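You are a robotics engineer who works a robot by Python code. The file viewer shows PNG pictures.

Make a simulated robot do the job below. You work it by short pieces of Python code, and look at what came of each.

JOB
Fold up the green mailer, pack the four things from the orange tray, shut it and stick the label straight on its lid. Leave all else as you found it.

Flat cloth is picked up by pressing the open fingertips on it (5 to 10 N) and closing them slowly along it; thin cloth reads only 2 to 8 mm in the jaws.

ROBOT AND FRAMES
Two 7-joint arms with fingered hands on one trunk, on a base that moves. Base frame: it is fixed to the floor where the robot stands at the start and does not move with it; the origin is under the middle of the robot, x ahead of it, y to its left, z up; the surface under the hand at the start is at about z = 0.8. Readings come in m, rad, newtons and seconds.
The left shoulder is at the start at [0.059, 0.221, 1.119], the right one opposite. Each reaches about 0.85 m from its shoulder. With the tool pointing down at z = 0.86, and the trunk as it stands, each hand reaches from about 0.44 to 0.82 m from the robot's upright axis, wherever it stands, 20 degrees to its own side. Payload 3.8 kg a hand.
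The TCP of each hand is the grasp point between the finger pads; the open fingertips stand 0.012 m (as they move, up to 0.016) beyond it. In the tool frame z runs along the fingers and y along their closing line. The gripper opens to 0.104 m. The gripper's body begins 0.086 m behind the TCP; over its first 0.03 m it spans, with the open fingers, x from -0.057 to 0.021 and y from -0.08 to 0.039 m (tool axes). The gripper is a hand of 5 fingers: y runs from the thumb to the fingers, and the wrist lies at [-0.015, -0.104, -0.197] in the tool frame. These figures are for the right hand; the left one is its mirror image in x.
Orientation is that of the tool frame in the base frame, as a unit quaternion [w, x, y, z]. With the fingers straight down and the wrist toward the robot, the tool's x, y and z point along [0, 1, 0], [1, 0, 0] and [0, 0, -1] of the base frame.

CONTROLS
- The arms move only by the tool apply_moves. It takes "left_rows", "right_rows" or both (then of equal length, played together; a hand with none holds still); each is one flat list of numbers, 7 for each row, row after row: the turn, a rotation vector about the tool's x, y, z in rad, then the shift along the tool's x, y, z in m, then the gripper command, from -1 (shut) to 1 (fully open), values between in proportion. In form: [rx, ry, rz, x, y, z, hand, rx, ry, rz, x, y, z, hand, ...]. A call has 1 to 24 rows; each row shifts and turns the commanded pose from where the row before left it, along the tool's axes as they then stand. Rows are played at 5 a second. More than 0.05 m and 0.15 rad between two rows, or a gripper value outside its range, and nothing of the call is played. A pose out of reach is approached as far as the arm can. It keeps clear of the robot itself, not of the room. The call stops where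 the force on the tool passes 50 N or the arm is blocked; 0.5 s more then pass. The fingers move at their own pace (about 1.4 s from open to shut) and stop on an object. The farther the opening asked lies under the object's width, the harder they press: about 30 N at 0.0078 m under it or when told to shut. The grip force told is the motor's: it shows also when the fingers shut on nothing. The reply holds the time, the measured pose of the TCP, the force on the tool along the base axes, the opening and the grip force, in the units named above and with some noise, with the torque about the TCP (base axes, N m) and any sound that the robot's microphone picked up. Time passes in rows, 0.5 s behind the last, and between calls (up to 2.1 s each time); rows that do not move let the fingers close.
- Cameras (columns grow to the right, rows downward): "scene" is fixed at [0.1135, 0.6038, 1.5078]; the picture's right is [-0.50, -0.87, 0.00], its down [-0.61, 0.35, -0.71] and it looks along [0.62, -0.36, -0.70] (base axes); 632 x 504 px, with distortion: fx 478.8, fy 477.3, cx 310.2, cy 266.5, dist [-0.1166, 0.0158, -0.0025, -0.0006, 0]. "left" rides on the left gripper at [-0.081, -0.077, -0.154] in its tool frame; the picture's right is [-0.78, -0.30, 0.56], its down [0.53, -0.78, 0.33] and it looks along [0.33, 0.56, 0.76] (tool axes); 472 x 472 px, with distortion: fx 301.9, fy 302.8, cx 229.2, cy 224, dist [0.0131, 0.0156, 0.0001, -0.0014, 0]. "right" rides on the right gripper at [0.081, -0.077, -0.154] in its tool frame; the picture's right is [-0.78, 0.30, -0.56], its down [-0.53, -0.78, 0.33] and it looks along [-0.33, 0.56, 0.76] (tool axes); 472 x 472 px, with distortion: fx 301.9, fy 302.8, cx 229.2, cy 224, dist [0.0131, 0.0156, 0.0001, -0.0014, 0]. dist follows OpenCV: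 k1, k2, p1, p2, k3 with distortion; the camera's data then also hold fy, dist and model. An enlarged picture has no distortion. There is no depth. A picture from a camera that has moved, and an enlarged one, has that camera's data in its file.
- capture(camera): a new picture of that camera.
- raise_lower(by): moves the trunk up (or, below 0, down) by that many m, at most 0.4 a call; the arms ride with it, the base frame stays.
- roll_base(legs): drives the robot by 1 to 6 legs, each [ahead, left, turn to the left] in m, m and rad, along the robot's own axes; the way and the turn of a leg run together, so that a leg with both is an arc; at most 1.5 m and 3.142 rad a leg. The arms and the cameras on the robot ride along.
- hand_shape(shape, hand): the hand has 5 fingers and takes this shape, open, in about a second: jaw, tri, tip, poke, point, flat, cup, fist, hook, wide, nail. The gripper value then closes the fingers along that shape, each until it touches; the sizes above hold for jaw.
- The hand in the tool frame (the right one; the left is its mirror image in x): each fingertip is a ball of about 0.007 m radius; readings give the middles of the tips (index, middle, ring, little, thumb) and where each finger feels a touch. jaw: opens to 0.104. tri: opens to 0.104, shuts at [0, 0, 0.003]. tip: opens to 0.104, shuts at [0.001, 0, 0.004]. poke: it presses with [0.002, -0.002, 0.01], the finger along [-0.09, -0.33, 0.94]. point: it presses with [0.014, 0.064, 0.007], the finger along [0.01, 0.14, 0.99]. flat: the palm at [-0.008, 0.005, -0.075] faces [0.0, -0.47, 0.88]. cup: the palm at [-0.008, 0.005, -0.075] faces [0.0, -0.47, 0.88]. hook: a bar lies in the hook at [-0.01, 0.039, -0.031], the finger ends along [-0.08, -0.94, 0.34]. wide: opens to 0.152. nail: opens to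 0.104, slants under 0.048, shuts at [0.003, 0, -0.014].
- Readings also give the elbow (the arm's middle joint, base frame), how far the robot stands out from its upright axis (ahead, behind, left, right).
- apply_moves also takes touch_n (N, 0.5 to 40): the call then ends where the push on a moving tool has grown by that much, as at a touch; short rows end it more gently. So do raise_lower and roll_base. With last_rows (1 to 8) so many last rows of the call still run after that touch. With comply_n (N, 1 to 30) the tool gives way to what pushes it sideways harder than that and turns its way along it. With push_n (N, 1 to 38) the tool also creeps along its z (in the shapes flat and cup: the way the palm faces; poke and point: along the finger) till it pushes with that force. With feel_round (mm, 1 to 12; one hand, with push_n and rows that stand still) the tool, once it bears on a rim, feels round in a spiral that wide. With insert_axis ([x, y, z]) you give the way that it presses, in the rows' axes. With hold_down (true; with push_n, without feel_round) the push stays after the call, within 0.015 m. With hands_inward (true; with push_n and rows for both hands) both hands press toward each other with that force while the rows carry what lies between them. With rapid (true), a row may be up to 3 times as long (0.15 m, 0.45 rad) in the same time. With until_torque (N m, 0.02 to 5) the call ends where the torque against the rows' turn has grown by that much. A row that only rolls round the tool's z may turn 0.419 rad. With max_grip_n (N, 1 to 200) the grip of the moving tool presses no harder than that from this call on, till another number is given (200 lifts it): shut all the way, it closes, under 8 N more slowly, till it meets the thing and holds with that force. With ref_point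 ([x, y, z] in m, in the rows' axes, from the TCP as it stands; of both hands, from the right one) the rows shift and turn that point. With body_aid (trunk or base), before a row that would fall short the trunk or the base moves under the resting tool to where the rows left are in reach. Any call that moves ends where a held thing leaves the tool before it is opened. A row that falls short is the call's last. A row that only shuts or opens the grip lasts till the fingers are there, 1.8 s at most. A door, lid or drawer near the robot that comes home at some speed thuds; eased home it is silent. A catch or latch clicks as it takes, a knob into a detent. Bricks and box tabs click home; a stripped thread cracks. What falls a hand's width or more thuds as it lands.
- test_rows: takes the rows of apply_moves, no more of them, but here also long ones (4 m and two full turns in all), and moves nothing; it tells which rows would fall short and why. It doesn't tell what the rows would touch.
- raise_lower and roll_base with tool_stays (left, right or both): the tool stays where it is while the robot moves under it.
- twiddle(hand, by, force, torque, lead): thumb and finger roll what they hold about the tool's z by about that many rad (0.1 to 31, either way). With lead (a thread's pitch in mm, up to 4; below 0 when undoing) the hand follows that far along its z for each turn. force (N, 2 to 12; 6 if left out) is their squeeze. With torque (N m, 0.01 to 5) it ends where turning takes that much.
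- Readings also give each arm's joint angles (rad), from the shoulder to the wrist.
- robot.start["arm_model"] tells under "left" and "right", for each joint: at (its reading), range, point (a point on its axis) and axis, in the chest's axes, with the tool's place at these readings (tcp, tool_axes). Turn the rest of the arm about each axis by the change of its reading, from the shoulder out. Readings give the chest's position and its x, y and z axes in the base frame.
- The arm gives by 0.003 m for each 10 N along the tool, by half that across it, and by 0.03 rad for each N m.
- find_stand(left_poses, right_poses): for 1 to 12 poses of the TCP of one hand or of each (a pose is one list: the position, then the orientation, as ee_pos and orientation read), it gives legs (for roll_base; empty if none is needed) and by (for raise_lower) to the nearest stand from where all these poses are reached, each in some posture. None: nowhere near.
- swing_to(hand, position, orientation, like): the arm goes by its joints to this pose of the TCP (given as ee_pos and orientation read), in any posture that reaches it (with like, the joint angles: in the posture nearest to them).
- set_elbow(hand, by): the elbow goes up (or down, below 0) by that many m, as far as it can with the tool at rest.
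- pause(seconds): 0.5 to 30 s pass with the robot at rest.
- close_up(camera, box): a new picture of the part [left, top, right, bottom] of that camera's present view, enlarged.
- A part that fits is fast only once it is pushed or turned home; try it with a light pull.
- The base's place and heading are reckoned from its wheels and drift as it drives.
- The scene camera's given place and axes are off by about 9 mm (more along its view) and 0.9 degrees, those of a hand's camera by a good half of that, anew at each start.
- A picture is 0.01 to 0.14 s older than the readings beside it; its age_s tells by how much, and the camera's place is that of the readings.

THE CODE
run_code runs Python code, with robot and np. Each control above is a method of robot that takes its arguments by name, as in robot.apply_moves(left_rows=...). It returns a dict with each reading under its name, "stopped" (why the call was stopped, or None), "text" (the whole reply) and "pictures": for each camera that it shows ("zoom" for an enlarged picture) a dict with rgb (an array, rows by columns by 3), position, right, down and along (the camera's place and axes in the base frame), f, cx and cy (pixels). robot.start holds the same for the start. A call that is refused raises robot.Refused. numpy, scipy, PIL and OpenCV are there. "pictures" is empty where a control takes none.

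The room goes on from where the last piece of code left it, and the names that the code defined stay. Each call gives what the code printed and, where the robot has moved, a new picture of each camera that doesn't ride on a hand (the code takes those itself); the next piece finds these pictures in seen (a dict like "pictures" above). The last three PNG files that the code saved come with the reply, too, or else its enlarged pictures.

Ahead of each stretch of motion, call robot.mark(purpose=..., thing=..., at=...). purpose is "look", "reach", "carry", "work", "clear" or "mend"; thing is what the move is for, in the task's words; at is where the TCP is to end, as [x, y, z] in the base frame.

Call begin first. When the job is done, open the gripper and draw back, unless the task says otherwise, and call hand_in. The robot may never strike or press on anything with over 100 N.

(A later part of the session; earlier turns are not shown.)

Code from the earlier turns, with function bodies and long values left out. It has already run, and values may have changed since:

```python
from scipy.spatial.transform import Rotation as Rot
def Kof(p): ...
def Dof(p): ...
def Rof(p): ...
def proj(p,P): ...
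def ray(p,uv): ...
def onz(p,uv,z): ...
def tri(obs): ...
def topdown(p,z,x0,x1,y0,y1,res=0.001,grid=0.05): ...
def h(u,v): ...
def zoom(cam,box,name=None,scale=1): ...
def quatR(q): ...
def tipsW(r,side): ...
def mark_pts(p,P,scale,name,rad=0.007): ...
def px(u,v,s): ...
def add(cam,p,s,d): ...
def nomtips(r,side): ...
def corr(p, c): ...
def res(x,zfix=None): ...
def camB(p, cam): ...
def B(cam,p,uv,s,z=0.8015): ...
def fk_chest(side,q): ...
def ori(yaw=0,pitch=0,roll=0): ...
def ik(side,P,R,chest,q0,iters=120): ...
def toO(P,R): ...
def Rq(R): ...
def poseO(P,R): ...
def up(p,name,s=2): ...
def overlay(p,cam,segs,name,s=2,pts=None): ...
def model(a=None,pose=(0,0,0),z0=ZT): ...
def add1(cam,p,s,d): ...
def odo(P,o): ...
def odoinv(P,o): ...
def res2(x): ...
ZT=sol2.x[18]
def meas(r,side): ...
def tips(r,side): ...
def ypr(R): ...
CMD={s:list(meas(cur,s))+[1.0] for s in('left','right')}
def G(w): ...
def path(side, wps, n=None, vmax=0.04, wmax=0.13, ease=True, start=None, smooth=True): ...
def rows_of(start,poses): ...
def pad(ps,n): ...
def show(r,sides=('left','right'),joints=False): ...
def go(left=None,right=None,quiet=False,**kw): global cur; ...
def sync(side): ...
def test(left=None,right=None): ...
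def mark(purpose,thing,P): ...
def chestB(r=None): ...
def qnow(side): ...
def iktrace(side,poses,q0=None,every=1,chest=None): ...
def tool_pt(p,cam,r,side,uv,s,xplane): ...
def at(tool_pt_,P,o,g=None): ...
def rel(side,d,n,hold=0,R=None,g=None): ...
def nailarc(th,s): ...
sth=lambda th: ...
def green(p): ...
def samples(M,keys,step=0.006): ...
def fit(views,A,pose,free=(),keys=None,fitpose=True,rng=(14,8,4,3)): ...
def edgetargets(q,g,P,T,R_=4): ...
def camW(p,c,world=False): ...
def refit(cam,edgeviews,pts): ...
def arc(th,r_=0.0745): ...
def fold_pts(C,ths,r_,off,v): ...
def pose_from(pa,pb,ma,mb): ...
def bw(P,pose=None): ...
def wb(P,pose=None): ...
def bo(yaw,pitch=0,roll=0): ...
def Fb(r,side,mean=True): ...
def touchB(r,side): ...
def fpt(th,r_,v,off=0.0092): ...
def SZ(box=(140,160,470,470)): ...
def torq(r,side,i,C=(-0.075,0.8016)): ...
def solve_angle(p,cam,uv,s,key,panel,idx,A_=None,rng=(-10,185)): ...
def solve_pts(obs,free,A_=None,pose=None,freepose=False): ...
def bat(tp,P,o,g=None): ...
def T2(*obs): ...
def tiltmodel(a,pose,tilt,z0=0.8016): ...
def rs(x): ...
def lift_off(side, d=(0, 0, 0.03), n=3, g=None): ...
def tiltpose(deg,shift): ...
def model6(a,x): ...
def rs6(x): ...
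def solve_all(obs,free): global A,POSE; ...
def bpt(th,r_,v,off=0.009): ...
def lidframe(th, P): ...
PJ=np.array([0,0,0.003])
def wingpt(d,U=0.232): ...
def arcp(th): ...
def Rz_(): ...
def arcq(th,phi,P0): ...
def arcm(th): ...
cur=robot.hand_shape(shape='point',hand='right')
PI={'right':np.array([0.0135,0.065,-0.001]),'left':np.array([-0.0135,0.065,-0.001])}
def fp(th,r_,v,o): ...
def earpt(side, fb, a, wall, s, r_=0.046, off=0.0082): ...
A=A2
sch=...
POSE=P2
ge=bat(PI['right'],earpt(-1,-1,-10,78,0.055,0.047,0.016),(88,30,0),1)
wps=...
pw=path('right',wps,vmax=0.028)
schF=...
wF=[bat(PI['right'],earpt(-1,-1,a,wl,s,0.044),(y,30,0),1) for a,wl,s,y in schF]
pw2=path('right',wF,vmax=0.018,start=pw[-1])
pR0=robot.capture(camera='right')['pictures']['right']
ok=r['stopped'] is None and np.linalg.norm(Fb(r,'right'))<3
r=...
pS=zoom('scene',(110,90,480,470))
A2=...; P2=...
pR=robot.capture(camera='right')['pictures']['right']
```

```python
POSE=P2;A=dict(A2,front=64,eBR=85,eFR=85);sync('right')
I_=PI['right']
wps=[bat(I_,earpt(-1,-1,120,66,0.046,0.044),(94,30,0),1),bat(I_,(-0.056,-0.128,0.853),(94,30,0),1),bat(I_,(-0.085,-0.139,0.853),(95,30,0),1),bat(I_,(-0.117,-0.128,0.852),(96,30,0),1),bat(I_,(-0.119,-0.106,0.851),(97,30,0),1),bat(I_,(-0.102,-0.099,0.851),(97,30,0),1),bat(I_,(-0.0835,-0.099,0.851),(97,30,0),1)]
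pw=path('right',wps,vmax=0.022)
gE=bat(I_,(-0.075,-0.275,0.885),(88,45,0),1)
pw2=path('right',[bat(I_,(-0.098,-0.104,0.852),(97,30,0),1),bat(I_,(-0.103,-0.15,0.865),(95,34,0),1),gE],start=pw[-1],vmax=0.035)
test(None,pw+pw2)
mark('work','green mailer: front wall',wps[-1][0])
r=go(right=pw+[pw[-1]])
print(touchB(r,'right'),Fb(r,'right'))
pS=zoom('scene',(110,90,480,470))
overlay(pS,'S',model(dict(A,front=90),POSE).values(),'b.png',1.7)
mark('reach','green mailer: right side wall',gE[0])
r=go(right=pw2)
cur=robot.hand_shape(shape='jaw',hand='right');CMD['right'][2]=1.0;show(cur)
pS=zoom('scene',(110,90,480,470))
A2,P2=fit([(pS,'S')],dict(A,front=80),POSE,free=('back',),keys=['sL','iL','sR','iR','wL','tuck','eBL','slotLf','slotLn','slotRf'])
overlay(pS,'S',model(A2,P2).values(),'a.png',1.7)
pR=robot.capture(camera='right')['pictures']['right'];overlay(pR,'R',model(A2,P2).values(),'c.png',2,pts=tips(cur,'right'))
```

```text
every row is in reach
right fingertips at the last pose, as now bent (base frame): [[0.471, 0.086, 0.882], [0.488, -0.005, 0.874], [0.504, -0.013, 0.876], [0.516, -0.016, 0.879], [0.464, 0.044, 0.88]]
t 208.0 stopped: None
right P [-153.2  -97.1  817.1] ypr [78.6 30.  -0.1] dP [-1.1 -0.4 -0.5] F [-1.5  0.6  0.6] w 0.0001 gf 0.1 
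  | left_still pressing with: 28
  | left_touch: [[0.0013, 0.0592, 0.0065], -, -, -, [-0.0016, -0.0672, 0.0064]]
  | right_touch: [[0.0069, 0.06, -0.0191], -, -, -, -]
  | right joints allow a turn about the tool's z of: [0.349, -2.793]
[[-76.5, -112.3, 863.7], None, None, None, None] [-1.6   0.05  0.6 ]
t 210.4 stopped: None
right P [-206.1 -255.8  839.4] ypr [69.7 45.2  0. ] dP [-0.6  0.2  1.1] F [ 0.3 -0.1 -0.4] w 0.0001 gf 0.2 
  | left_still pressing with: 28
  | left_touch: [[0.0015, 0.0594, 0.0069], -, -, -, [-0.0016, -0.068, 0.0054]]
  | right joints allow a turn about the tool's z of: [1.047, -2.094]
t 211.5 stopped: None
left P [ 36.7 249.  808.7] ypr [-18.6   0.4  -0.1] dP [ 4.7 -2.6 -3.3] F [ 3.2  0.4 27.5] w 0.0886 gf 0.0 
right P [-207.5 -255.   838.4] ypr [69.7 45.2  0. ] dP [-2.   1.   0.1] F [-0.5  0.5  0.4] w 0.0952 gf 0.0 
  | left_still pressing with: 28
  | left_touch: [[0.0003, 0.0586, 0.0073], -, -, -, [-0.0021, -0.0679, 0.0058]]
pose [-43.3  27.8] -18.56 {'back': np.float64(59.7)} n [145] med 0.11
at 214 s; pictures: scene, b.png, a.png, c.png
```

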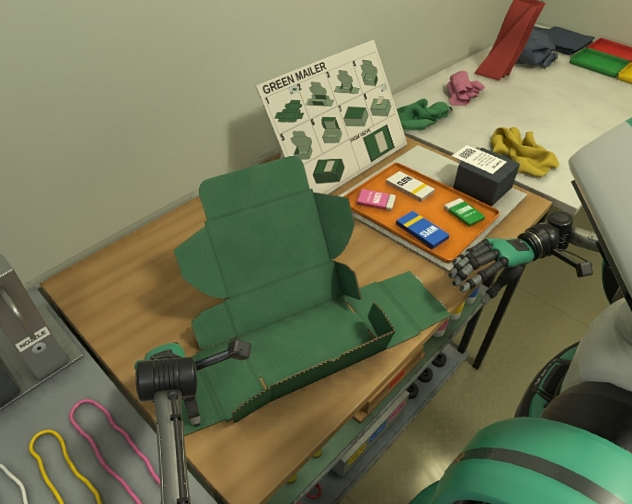

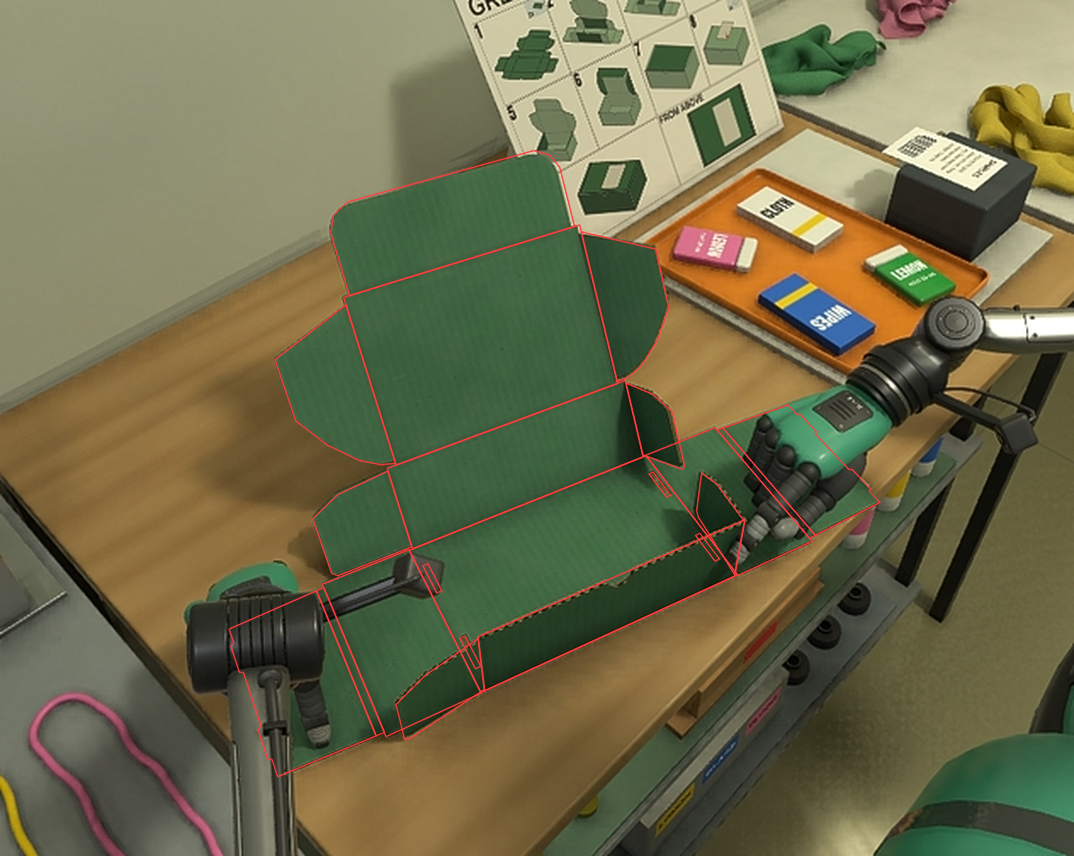

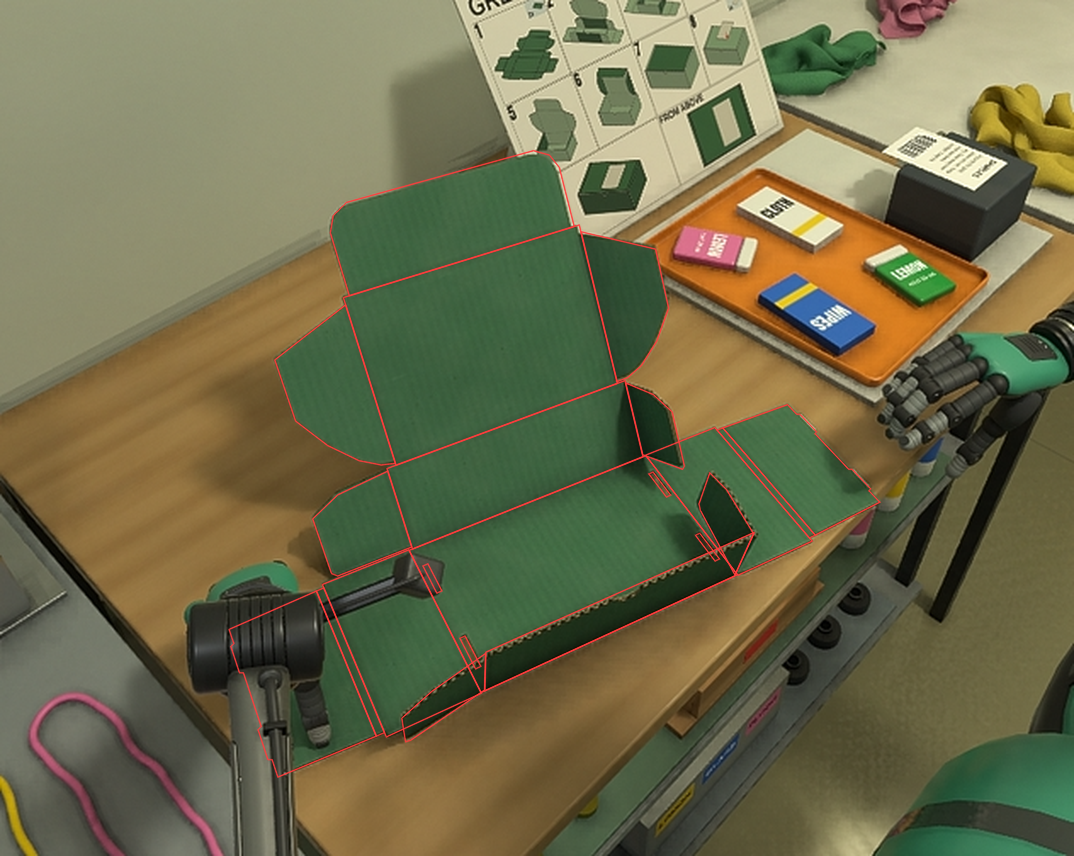

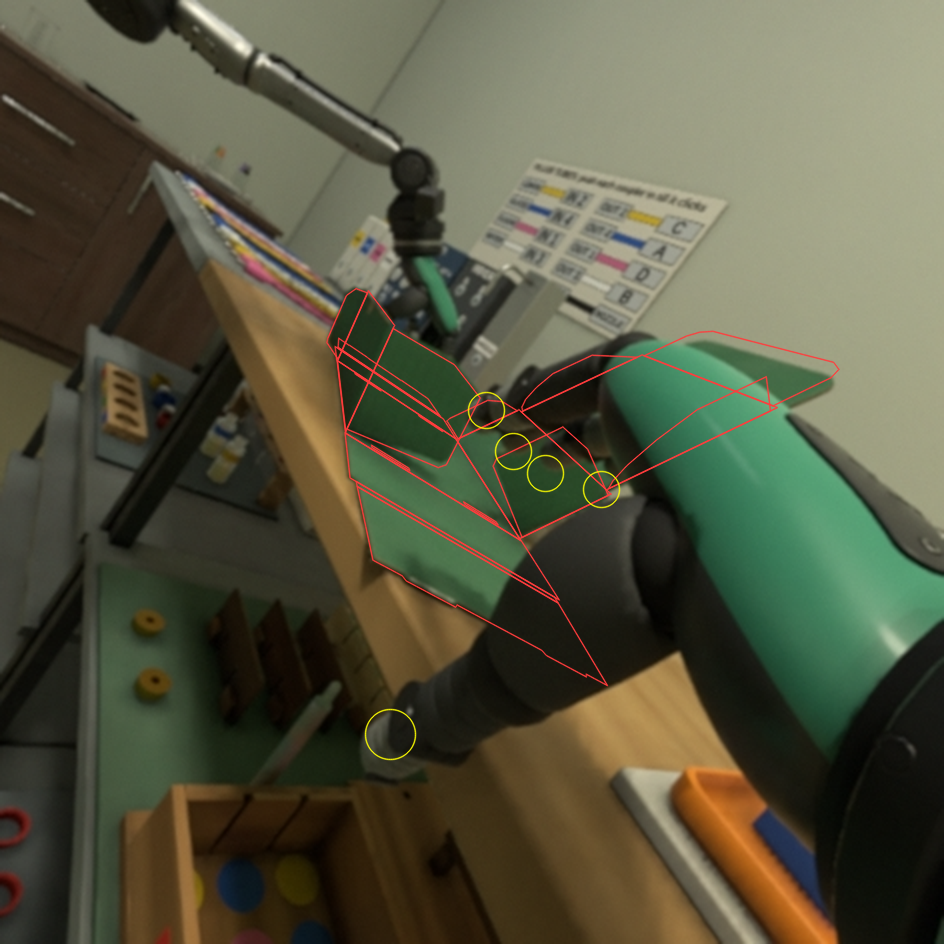

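```python
POSE=P2;A=dict(A2,front=79);sync('right')
Pm,Rm=meas(cur,'left');CMD['left']=[Pm-np.array([0,0,0.018]),Rm,1.0]
def THj(w_,side='right'): return np.array([0,-(w_/2+0.008),0.0025])
def FIj(w_): return np.array([0,(w_/2+0.007),0.004])
gl=bat(PJ,(-0.086,0.040,0.897),(0,3,0),1)
mark('reach','green mailer: front wall',bat(PJ,(-0.084,0.04,0.848),(0,3,0))[0])
pl=path('left',[bat(PJ,(-0.002,0.233,0.85),(0,0,0),1),bat(PJ,(-0.02,0.195,0.895),(0,1,0),1),bat(PJ,(-0.065,0.11,0.905),(0,2,0),1),gl])
gr=bat(THj(0.032),(-0.056,-0.292,0.8135),(88,54,0),G(0.032))
pr=path('right',[bat(THj(0.05),(-0.068,-0.305,0.822),(88,50,0),G(0.05)),gr],n=len(pl))
test(pl,pr)
iktrace('right',pr,every=5)
r=go(pl,pr)
cur=robot.hand_shape(shape='jaw',hand='left');CMD['left'][2]=1.0;show(cur);sync('left')
print(np.round([wb(t)*1000 for t in tips(cur,'right')]))
pS=zoom('scene',(110,90,480,470))
A2,P2=fit([(pS,'S')],A,POSE,free=('back',),keys=['sL','iL','wL','tuck','eBL','slotLf','slotLn','slotRf'])
overlay(pS,'S',model(A2,P2).values(),'a.png',1.7)
pL=robot.capture(camera='left')['pictures']['left'];overlay(pL,'L',model(A2,P2).values(),'b.png',2,pts=tips(cur,'left'))
pR=robot.capture(camera='right')['pictures']['right'];overlay(pR,'R',model(A2,P2).values(),'c.png',2,pts=tips(cur,'right'))
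```

```text
every row is in reach
left fingertips at the last pose, as now bent (base frame): [[0.526, 0.4, 0.902], [0.462, 0.411, 0.948], [0.459, 0.427, 0.955], [0.457, 0.439, 0.962], [0.407, 0.403, 0.898]]
right fingertips at the last pose, as now bent (base frame): [[0.49, 0.117, 0.879], [0.507, 0.118, 0.88], [0.524, 0.115, 0.883], [0.538, 0.096, 0.892], [0.491, 0.047, 0.786]]
0 [-0.207 -0.252  0.84 ] [70. 45.  0.] e0.000 [-0.38  0.46  0.56  2.03  2.07 -1.46 -1.43] elb [-0.58 -0.37  0.89] wr [-0.27 -0.46  0.9 ] d0.378
5 [-0.201 -0.224  0.849] [69. 49. -0.] e0.000 [-0.34  0.39  0.51  2.07  2.05 -1.44 -1.41] elb [-0.58 -0.35  0.87] wr [-0.26 -0.43  0.9 ] d0.369
9 [-0.185 -0.22   0.834] [69. 54.  0.] e0.000 [-0.27  0.36  0.46  1.96  2.07 -1.46 -1.49] elb [-0.56 -0.34  0.86] wr [-0.25 -0.43  0.87] d0.397
t 217.3 stopped: None
left P [-116.2   93.5  900.8] ypr [-18.4   3.6  -0.1] dP [-4.   0.3  0.8] F [0.5 0.  0.6] w 0.0989 gf 0.2 
right P [-184.  -220.7  834.9] ypr [69.5 53.6  0. ] dP [ 1.1 -0.8  0.5] F [0.3 0.4 0. ] w 0.0421 gf 0.1 
  | left joints allow a turn about the tool's z of: [4.014, -1.745]
  | right joints allow a turn about the tool's z of: [1.222, -2.094]
t 218.4 stopped: None
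left P [-116.1   93.3  900.6] ypr [-18.6   3.3  -0.2] dP [-3.8  0.2  0.6] F [0.1 0.2 0.1] w 0.0931 gf 0.0 
right P [-183.9 -220.6  834.7] ypr [69.5 53.6  0. ] dP [ 1.2 -0.8  0.3] F [ 0.3  0.5 -0.6] w 0.0214 gf 28.5 
[[ -60. -271.  845.]
 [ -44. -273.  844.]
 [ -26. -267.  854.]
 [ -11. -275.  863.]
 [ -57. -281.  845.]]
pose [-48.   27.2] -16.61 {'back': np.float64(59.3)} n [120] med 0.06
at 221 s; pictures: scene, a.png, b.png, c.png
```

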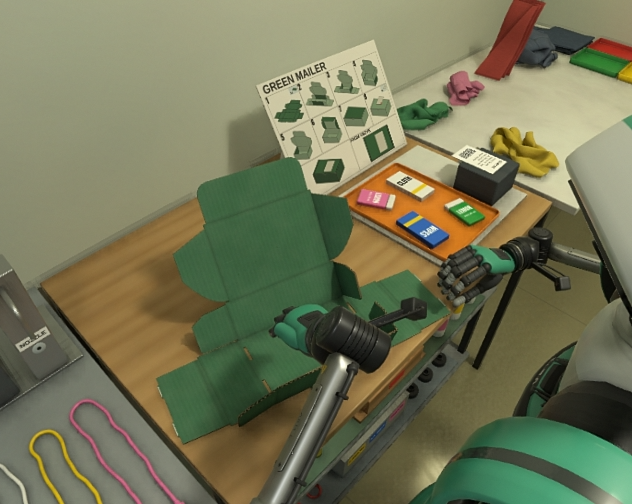

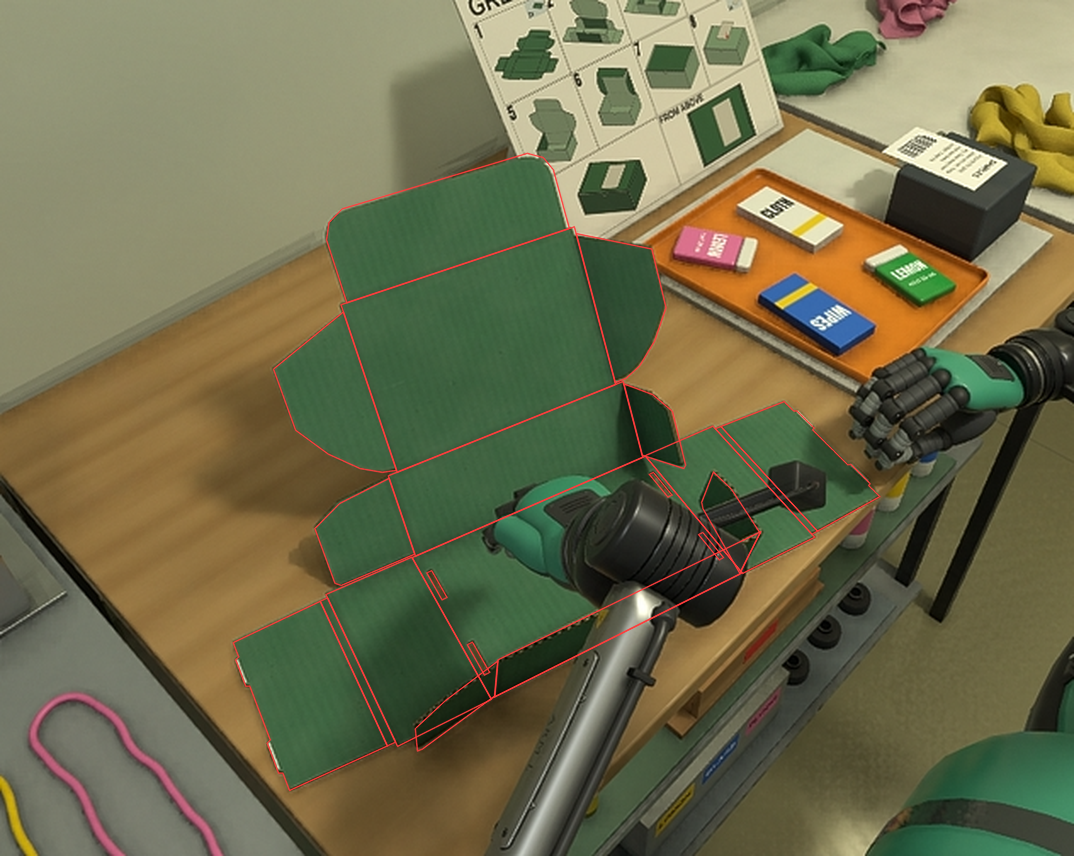

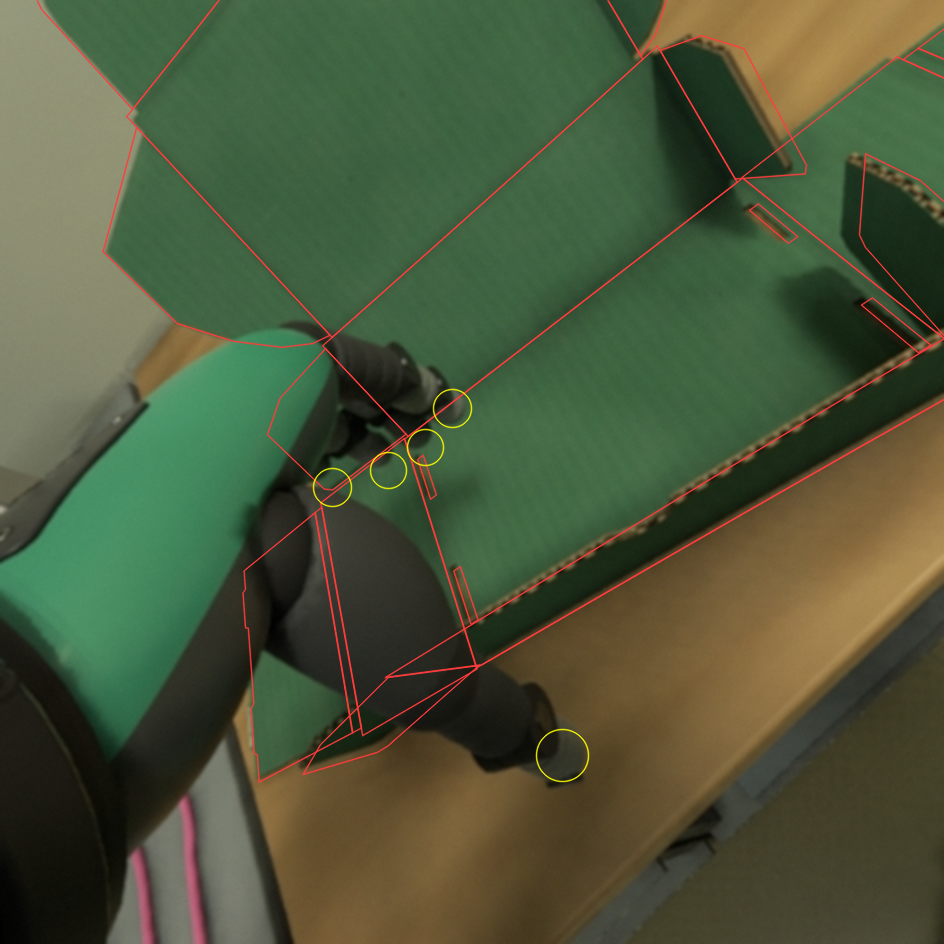

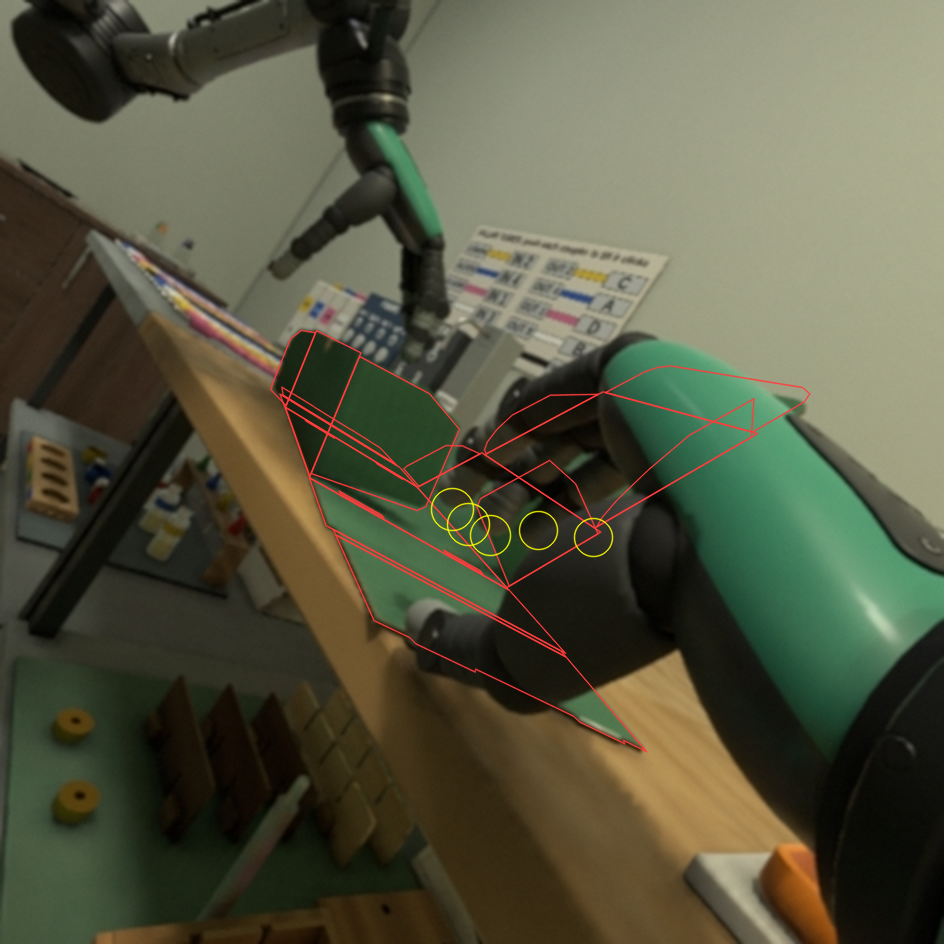

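```python
POSE=P2;A=dict(A2,eBR=92,eFR=92)
c=robot.capture(camera='right');print(c['text'][:1500])
print(cur['text'])
```

```text
taken
time_s: 218.4
left_ee_pos: [0.4686, 0.401, 0.9006]
left_orientation: [0.022, 0.718, 0.695, 0.019]
left_ft_force: [0.0, 0.2, 0.1]
left_torque: [0.02, -0.04, -0.01]
left_gripper_width: 0.0931
left_finger_force: 0.0
left_shape: jaw
left_fingertips: [[-0.0054, 0.0585, 0.002], [0.0109, 0.0521, 0.0035], [0.0282, 0.0517, 0.0018], [0.0425, 0.0474, -0.0145], [0.0009, -0.0589, 0.002]]
left_joint angles: [0.871, 0.883, -0.824, 2.464, 0.665, -1.527, 0.883]
left_elbow: [0.1653, 0.669, 0.9753]
right_ee_pos: [0.4938, 0.0808, 0.8347]
right_orientation: [0.015, 0.03, 0.892, 0.451]
right_ft_force: [0.1, 0.6, -0.6]
right_torque: [-0.01, 0.0, -0.03]
right_gripper_width: 0.0214
right_finger_force: 28.5
right_shape: jaw
right_fingertips: [[0.0063, 0.0138, 0.0013], [-0.0101, 0.0125, 0.0007], [-0.0281, 0.0243, -0.0001], [-0.0431, 0.0266, -0.0118], [0.0031, 0.0073, -0.007]]
right_joint angles: [-0.487, 0.805, 0.305, 1.957, 2.498, -1.14, -1.772]
right_elbow: [0.1885, -0.2355, 0.9464]
trunk travel left (down, up): [-0.2, 0.257]
robot x, y, heading: [0.0965, 0.1906, 0.296]
stands out: [0.49, 0.378, 0.5, 0.506]
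chest position: [0.1179, 0.1974, 1.1243]
chest axes: [[0.9421, 0.2869, -0.1736], [-0.2913, 0.9566, 0.0], [0.1661, 0.0505, 0.9848]]
at 223 s; pictures: none, as the robot has not moved
```

```python
cur=robot.pause(seconds=0.5);show(cur);print(cur['right_fingertips']);print(cur['left_fingertips'])
pR=robot.capture(camera='right')['pictures']['right'];overlay(pR,'R',model(A,POSE).values(),'c.png',2,pts=tips(cur,'right'))
print(np.round([wb(t)*1000 for t in tips(cur,'right')]))
```

```text
t 225.7 stopped: None
left P [-116.1   93.3  900.6] ypr [-18.4   3.6  -0.1] dP [0. 0. 0.] F [ 0.7  0.1 -0.3] w 0.0953 gf 0.0 
right P [-184.  -220.6  834.7] ypr [69.5 53.6  0. ] dP [ 1.1 -0.7  0.3] F [-0.2 -0.9  0. ] w 0.0316 gf 0.0 
  | left_mean force: [-0.35, 0.1, 0.12]
  | right_mean force: [-0.07, 0.14, -0.18]
[[0.0059, 0.0224, 0.0042], [-0.0107, 0.0231, 0.0044], [-0.0281, 0.0243, -0.0001], [-0.0431, 0.0266, -0.0118], [0.0007, -0.0247, 0.0033]]
[[-0.0054, 0.0585, 0.002], [0.0114, 0.0593, 0.0034], [0.0287, 0.0588, -0.0006], [0.0429, 0.0559, -0.0173], [0.0009, -0.0589, 0.002]]
[[ -64. -259.  850.]
 [ -48. -260.  851.]
 [ -30. -264.  854.]
 [ -16. -273.  863.]
 [ -61. -288.  813.]]
at 226 s; pictures: scene, c.png
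```

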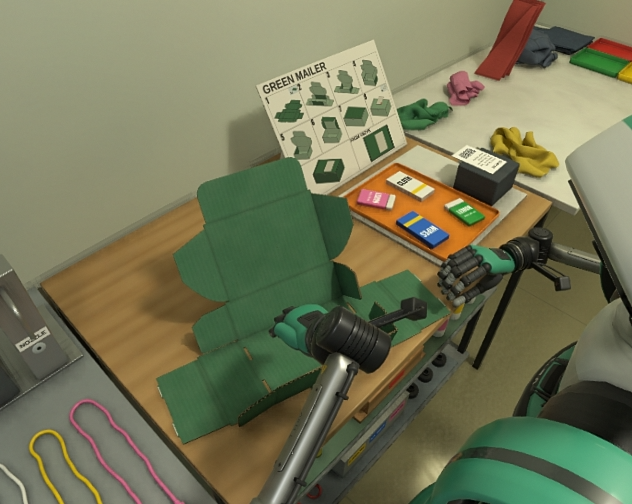

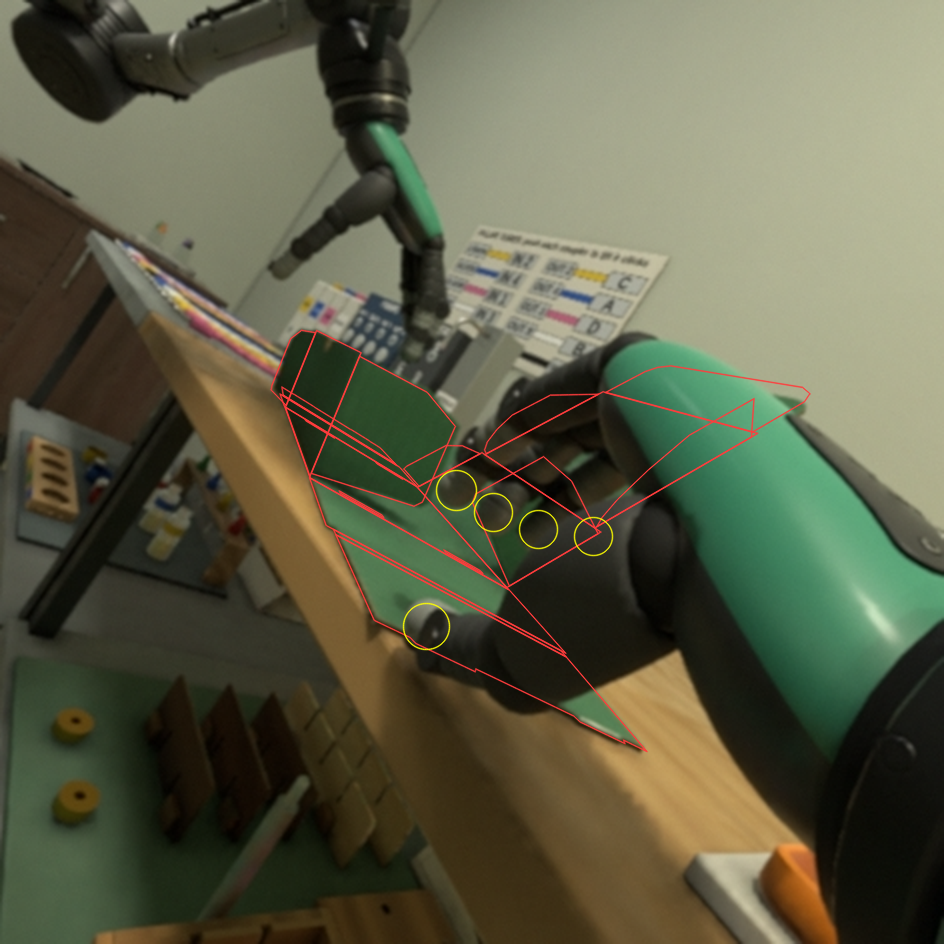

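```python
sync('right');sync('left')
gl=bat(PJ,(-0.0842,0.040,0.848),(0,3,0),G(0.03))
pl=path('left',[bat(PJ,(-0.087,0.040,0.875),(0,3,0),G(0.06)),gl])
r=go(left=pl)
r=go(left=[[gl[0],gl[1],-1]],max_grip_n=30);print(touchB(r,'left'))
gu=bat(PJ,(-0.0725,0.040,0.879),(0,0,0),-1)
mark('work','green mailer: tilt blank by front wall',gu[0])
r=go(left=path('left',[gu],n=4)+[list(gu)]);print(touchB(r,'left'))
def tilted(M,deg):
    c=bw([0.075,0,0.8012]);ax=Rz_()@np.array([0,1,0.]);R=Rot.from_rotvec(ax*np.radians(deg))
    return {k:R.apply(v-c)+c for k,v in M.items()}
pS=zoom('scene',(110,90,480,470))
Mt=tilted(model(A,POSE),12)
overlay(pS,'S',Mt.values(),'a.png',1.7)
pR=robot.capture(camera='right')['pictures']['right'];overlay(pR,'R',Mt.values(),'c.png',2,pts=tips(cur,'right'))
```

```text
t 229.8 stopped: None
left P [-117.3   89.8  850.8] ypr [-16.5   2.8  -0.3] dP [ 0.1  0.1 -0.2] F [ 0.5  0.2 -0.1] w 0.0309 gf 0.0 
  | left joints allow a turn about the tool's z of: [4.014, -0.698]
t 231.3 stopped: None
left P [-117.1   89.8  851. ] ypr [-16.5   2.8  -0.2] dP [0.3 0.1 0. ] F [ 1.1  0.7 -0.5] w 0.0 gf 29.8 
  | left_mean force: [-0.04, 0.04, 0.13]
  | left_touch: [[-0.0099, -0.001, 0.0052], [0.0117, -0.0005, 0.0039], [0.0276, -0.0006, 0.0022], -, [-0.0007, -0.0043, 0.0017]]
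  | right_mean force: [0.19, -0.23, -0.03]
  | left joints allow a turn about the tool's z of: [4.014, -0.698]
[[-84.9, 30.2, 845.8], [-84.5, 51.8, 847.0], [-84.7, 67.7, 848.7], None, [-88.3, 39.4, 849.1]]
t 232.6 stopped: None
left P [-105.8   87.6  883.3] ypr [-16.7  -0.2   0.1] dP [0.3 1.3 1.3] F [ 0.2 -0.4  0.7] w 0.0 gf 29.8 
  | left_touch: [[-0.0074, 0.0008, 0.0047], [0.0106, -0.0011, 0.0028], [0.027, -0.0032, -0.0001], -, [-0.0011, -0.0019, 0.0017]]
  | left joints allow a turn about the tool's z of: [4.014, -1.745]
[[-71.9, 33.9, 878.6], [-73.7, 51.9, 880.5], [-75.8, 68.3, 883.5], None, [-74.5, 40.2, 881.6]]
at 233 s; pictures: scene, a.png, c.png
```

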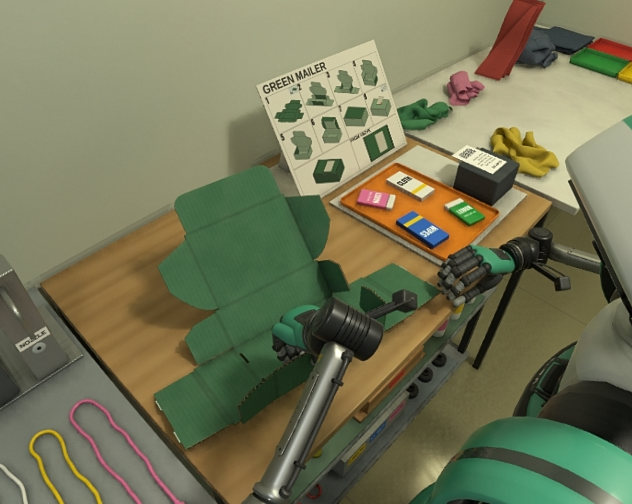

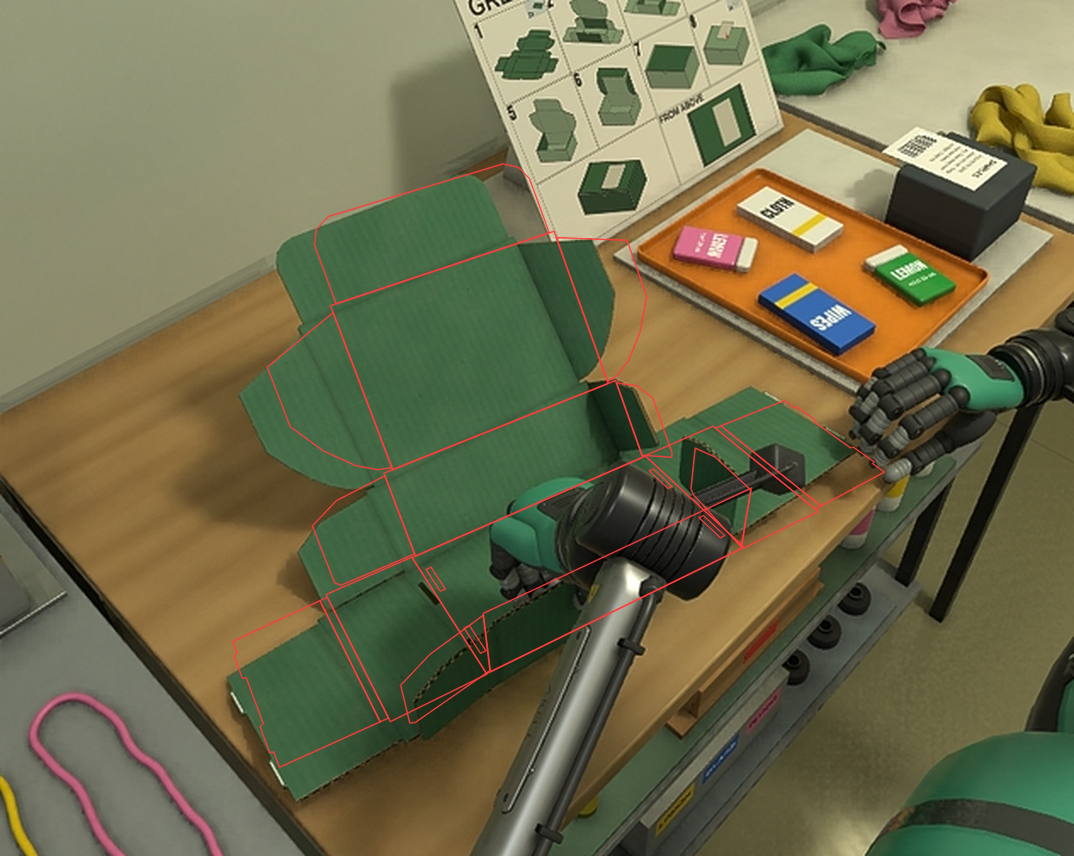

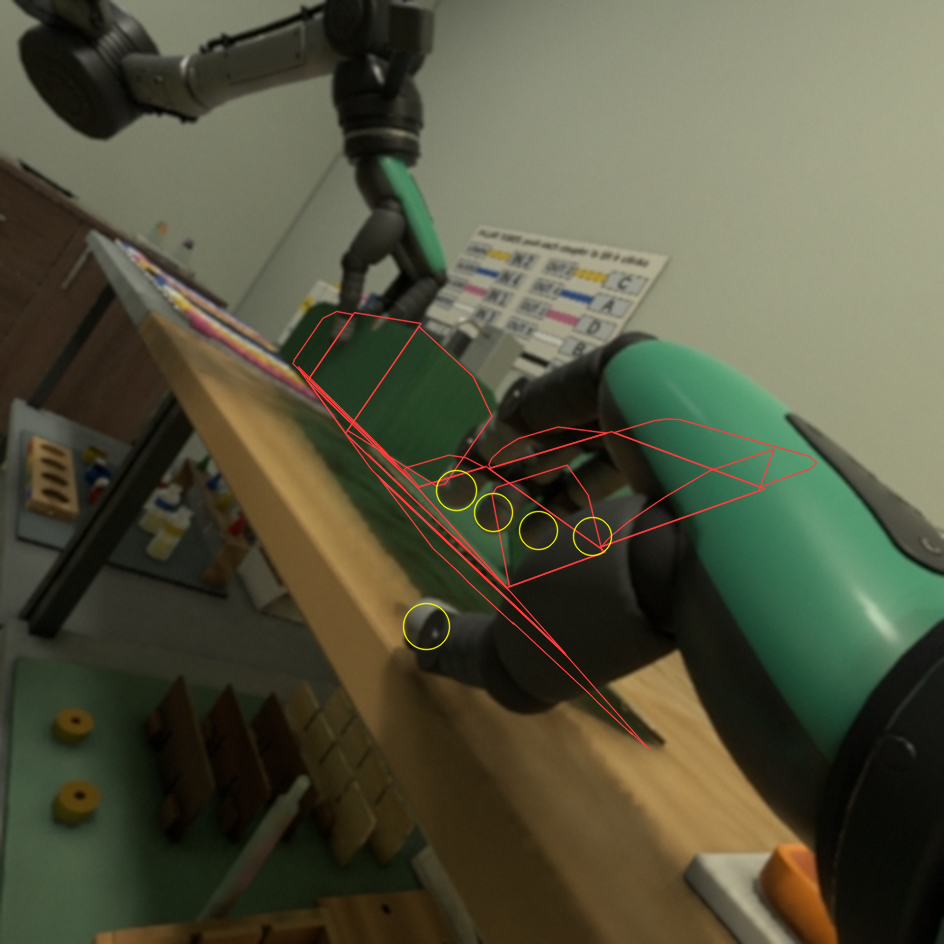

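```python
if 'model0' not in globals(): model0=model
def model(a=None,pose=(0,0,0),z0=ZT):
    a=dict(a or {});t=a.pop('tilt',0);M=model0(a,pose,z0)
    if t:
        Rz=Rot.from_euler('z',pose[2],degrees=True);c=Rz.apply([0.075,0,0])+np.array([pose[0],pose[1],z0]);R=Rot.from_rotvec(Rz.apply([0,1,0.])*np.radians(t))
        M={k:R.apply(v-c)+c for k,v in M.items()}
    return M
pS=zoom('scene',(110,90,480,470))
s=1.7
obs=[(pS,'S',s,'iL',1,(300,798)),(pS,'S',s,'iL',10,(228,678)),(pS,'S',s,'iR',10,(751,387)),(pS,'S',s,'wL',5,(240,397)),(pS,'S',s,'wL',6,(292,322))]
A['tilt']=12
solve_all(obs[:4],['tilt','back'])
A,POSE=fit([(pS,'S')],A,POSE,free=('tilt','back'),keys=['sL','iL','iR','sR','wL','tuck','eBL','slotLf'],rng=(8,4,3))
overlay(pS,'S',model(A,POSE).values(),'a.png',1.7)
pR=robot.capture(camera='right')['pictures']['right'];overlay(pR,'R',model(A,POSE).values(),'c.png',2,pts=tips(cur,'right'))
print(np.round([wb(t)*1000 for t in tips(cur,'right')]),np.round([wb(t)*1000 for t in tips(cur,'left')]))
```

```text
{'tilt': 13.5, 'back': 56.9} [-0.0461  0.0318 -9.9451] res [-0.8  0.4  1.2  0.4  0.5 -0.8 -0.7 -0.6]
pose [-44.9  34.1] -10.17 {'tilt': np.float64(11.9), 'back': np.float64(58.8)} n [180] med 0.02
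[[ -95. -258.  850.]
 [ -78. -260.  851.]
 [ -62. -266.  854.]
 [ -48. -277.  863.]
 [ -95. -287.  813.]] [[-65.  35. 877.]
 [-64.  54. 881.]
 [-64.  70. 882.]
 [-63.  83. 897.]
 [-77.  41. 881.]]
at 233 s; pictures: a.png, c.png
```

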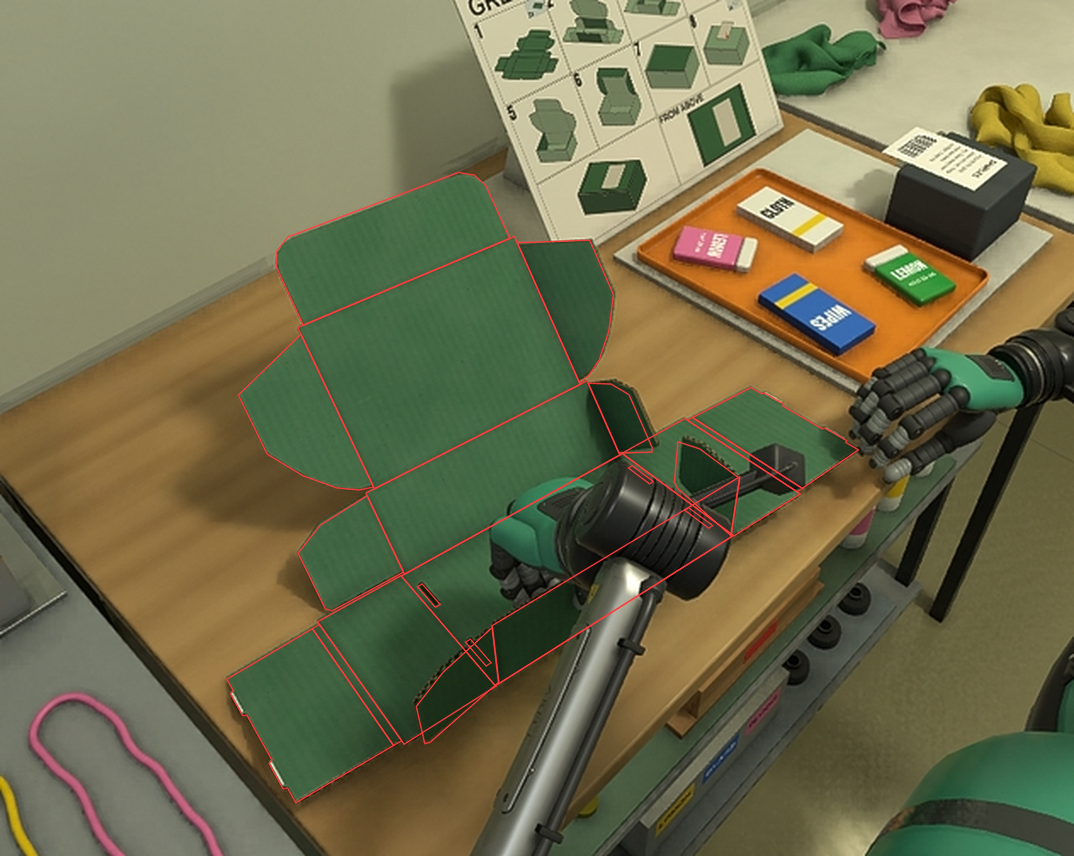

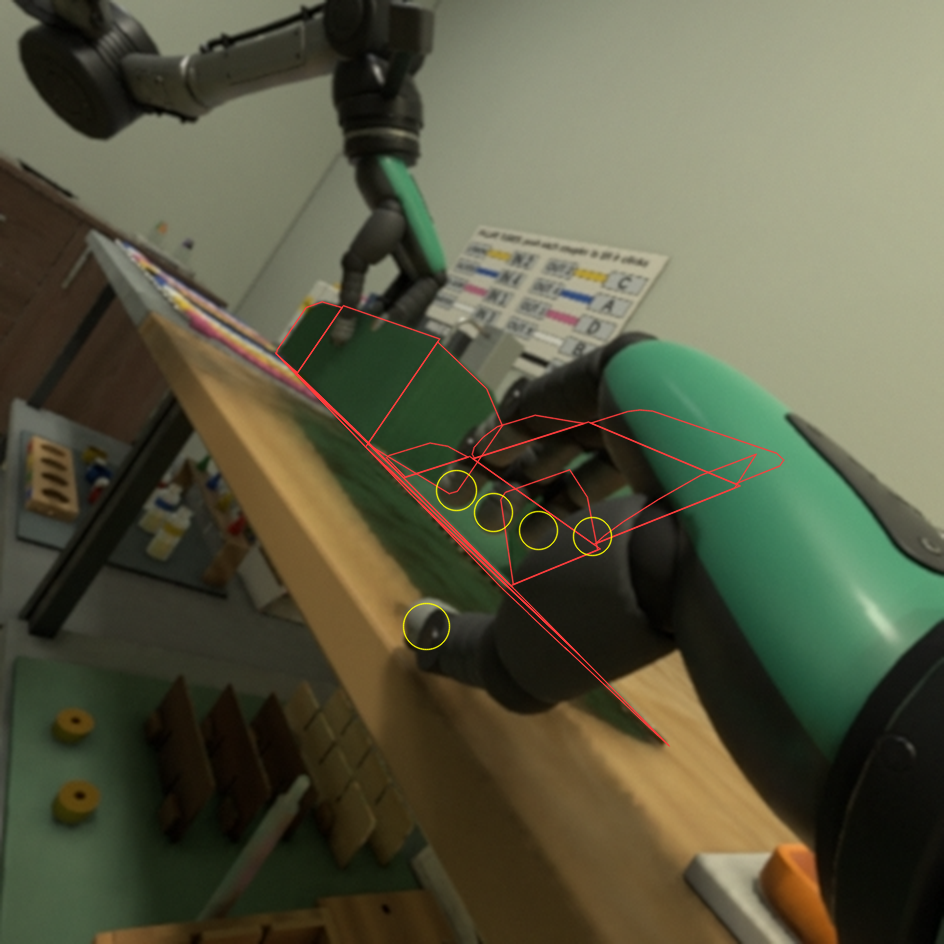

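```python
W32=0.032
gr=bat(THj(W32),(-0.048,-0.249,0.8135),(81,54,0),G(W32))
mark('reach','green mailer: right side wall',gr[0])
pr=path('right',[bat(THj(W32),(-0.062,-0.280,0.8135),(80,54,0),G(W32)),gr],n=5)
r=go(right=pr)
print(touchB(r,'right'),np.round([wb(t)*1000 for t in tips(cur,'right')]))
pR=robot.capture(camera='right')['pictures']['right'];overlay(pR,'R',model(A,POSE).values(),'b.png',2,pts=tips(cur,'right'))
Rl=CMD['left'][1]
pB=wb(CMD['left'][0]+Rl@PJ);print('left pinch',pB)
gd=at(PJ,bw((-0.082,pB[1],0.849)),Rl,-1)
mark('work','green mailer: hold by front wall',gd[0])
r=go(left=path('left',[gd],n=4),quiet=True)
g2=at(PJ,bw((-0.0775,pB[1],0.8497)),Rl,-1);g3=at(PJ,bw((-0.073,pB[1],0.850)),Rl,-1)
r=go(left=[list(gd)]*2+[list(g2),list(g3),list(g3)],push_n=14,hold_down=True)
print(touchB(r,'left'),touchB(r,'right'),Fb(r,'left'),Fb(r,'right'))
A=dict(A,tilt=0,front=90,sR=8)
pS=zoom('scene',(110,90,480,470))
A,POSE=fit([(pS,'S')],A,POSE,free=('back','sR'),keys=['sL','iL','iR','sR','wL','tuck','eBL','slotLf'])
overlay(pS,'S',model(A,POSE).values(),'a.png',1.7)
pL=robot.capture(camera='left')['pictures']['left'];overlay(pL,'L',model(A,POSE).values(),'c.png',2,pts=tips(cur,'right'))
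```

```text
t 234.0 stopped: None
right P [-131.5 -192.   834. ] ypr [70.4 54.2 -0.1] dP [ 0.6 -0.9 -0.4] F [-0.2 -0.1  0.8] w 0.0313 gf 0.0 
  | left_touch: [[-0.007, 0.0011, 0.005], [0.0112, -0.0014, 0.002], [0.0264, -0.0028, 0.001], -, [0.0, -0.002, 0.0018]]
  | right joints allow a turn about the tool's z of: [1.571, -2.094]
None [[ -49. -221.  850.]
 [ -32. -223.  850.]
 [ -15. -228.  854.]
 [  -2. -239.  863.]
 [ -48. -249.  812.]]
left pinch [-0.0694055   0.04057923  0.879     ]
t 236.3 stopped: None
left P [-112.8   88.6  850.7] ypr [-16.6  -0.   -0.2] dP [-3.2  1.6 -2.3] F [-5.1  3.1 13.1] w 0.0 gf 30.2 
  | left_still pressing with: 14
  | left_touch: [[-0.0073, 0.0004, 0.0044], [0.0105, -0.0022, 0.002], [0.0258, -0.0044, 0.0007], -, [-0.0002, -0.0028, 0.0035]]
  | right_touch: [-, -, -, -, [0.0011, -0.0243, -0.0205]]
  | left joints allow a turn about the tool's z of: [4.014, -0.698]
[[-76.9, 34.3, 846.3], [-77.5, 52.3, 848.7], [-77.9, 67.7, 849.9], None, [-79.3, 41.7, 847.2]] [None, None, None, None, [-54.2, -268.1, 826.8]] [-5.59  2.15 13.1 ] [-0.55 -0.44 -0.8 ]
pose [-46.7  38.2] -7.47 {'back': np.float64(59.2), 'sR': np.float64(9.6)} n [157] med 0.09
at 236 s; pictures: scene, b.png, a.png, c.png
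```

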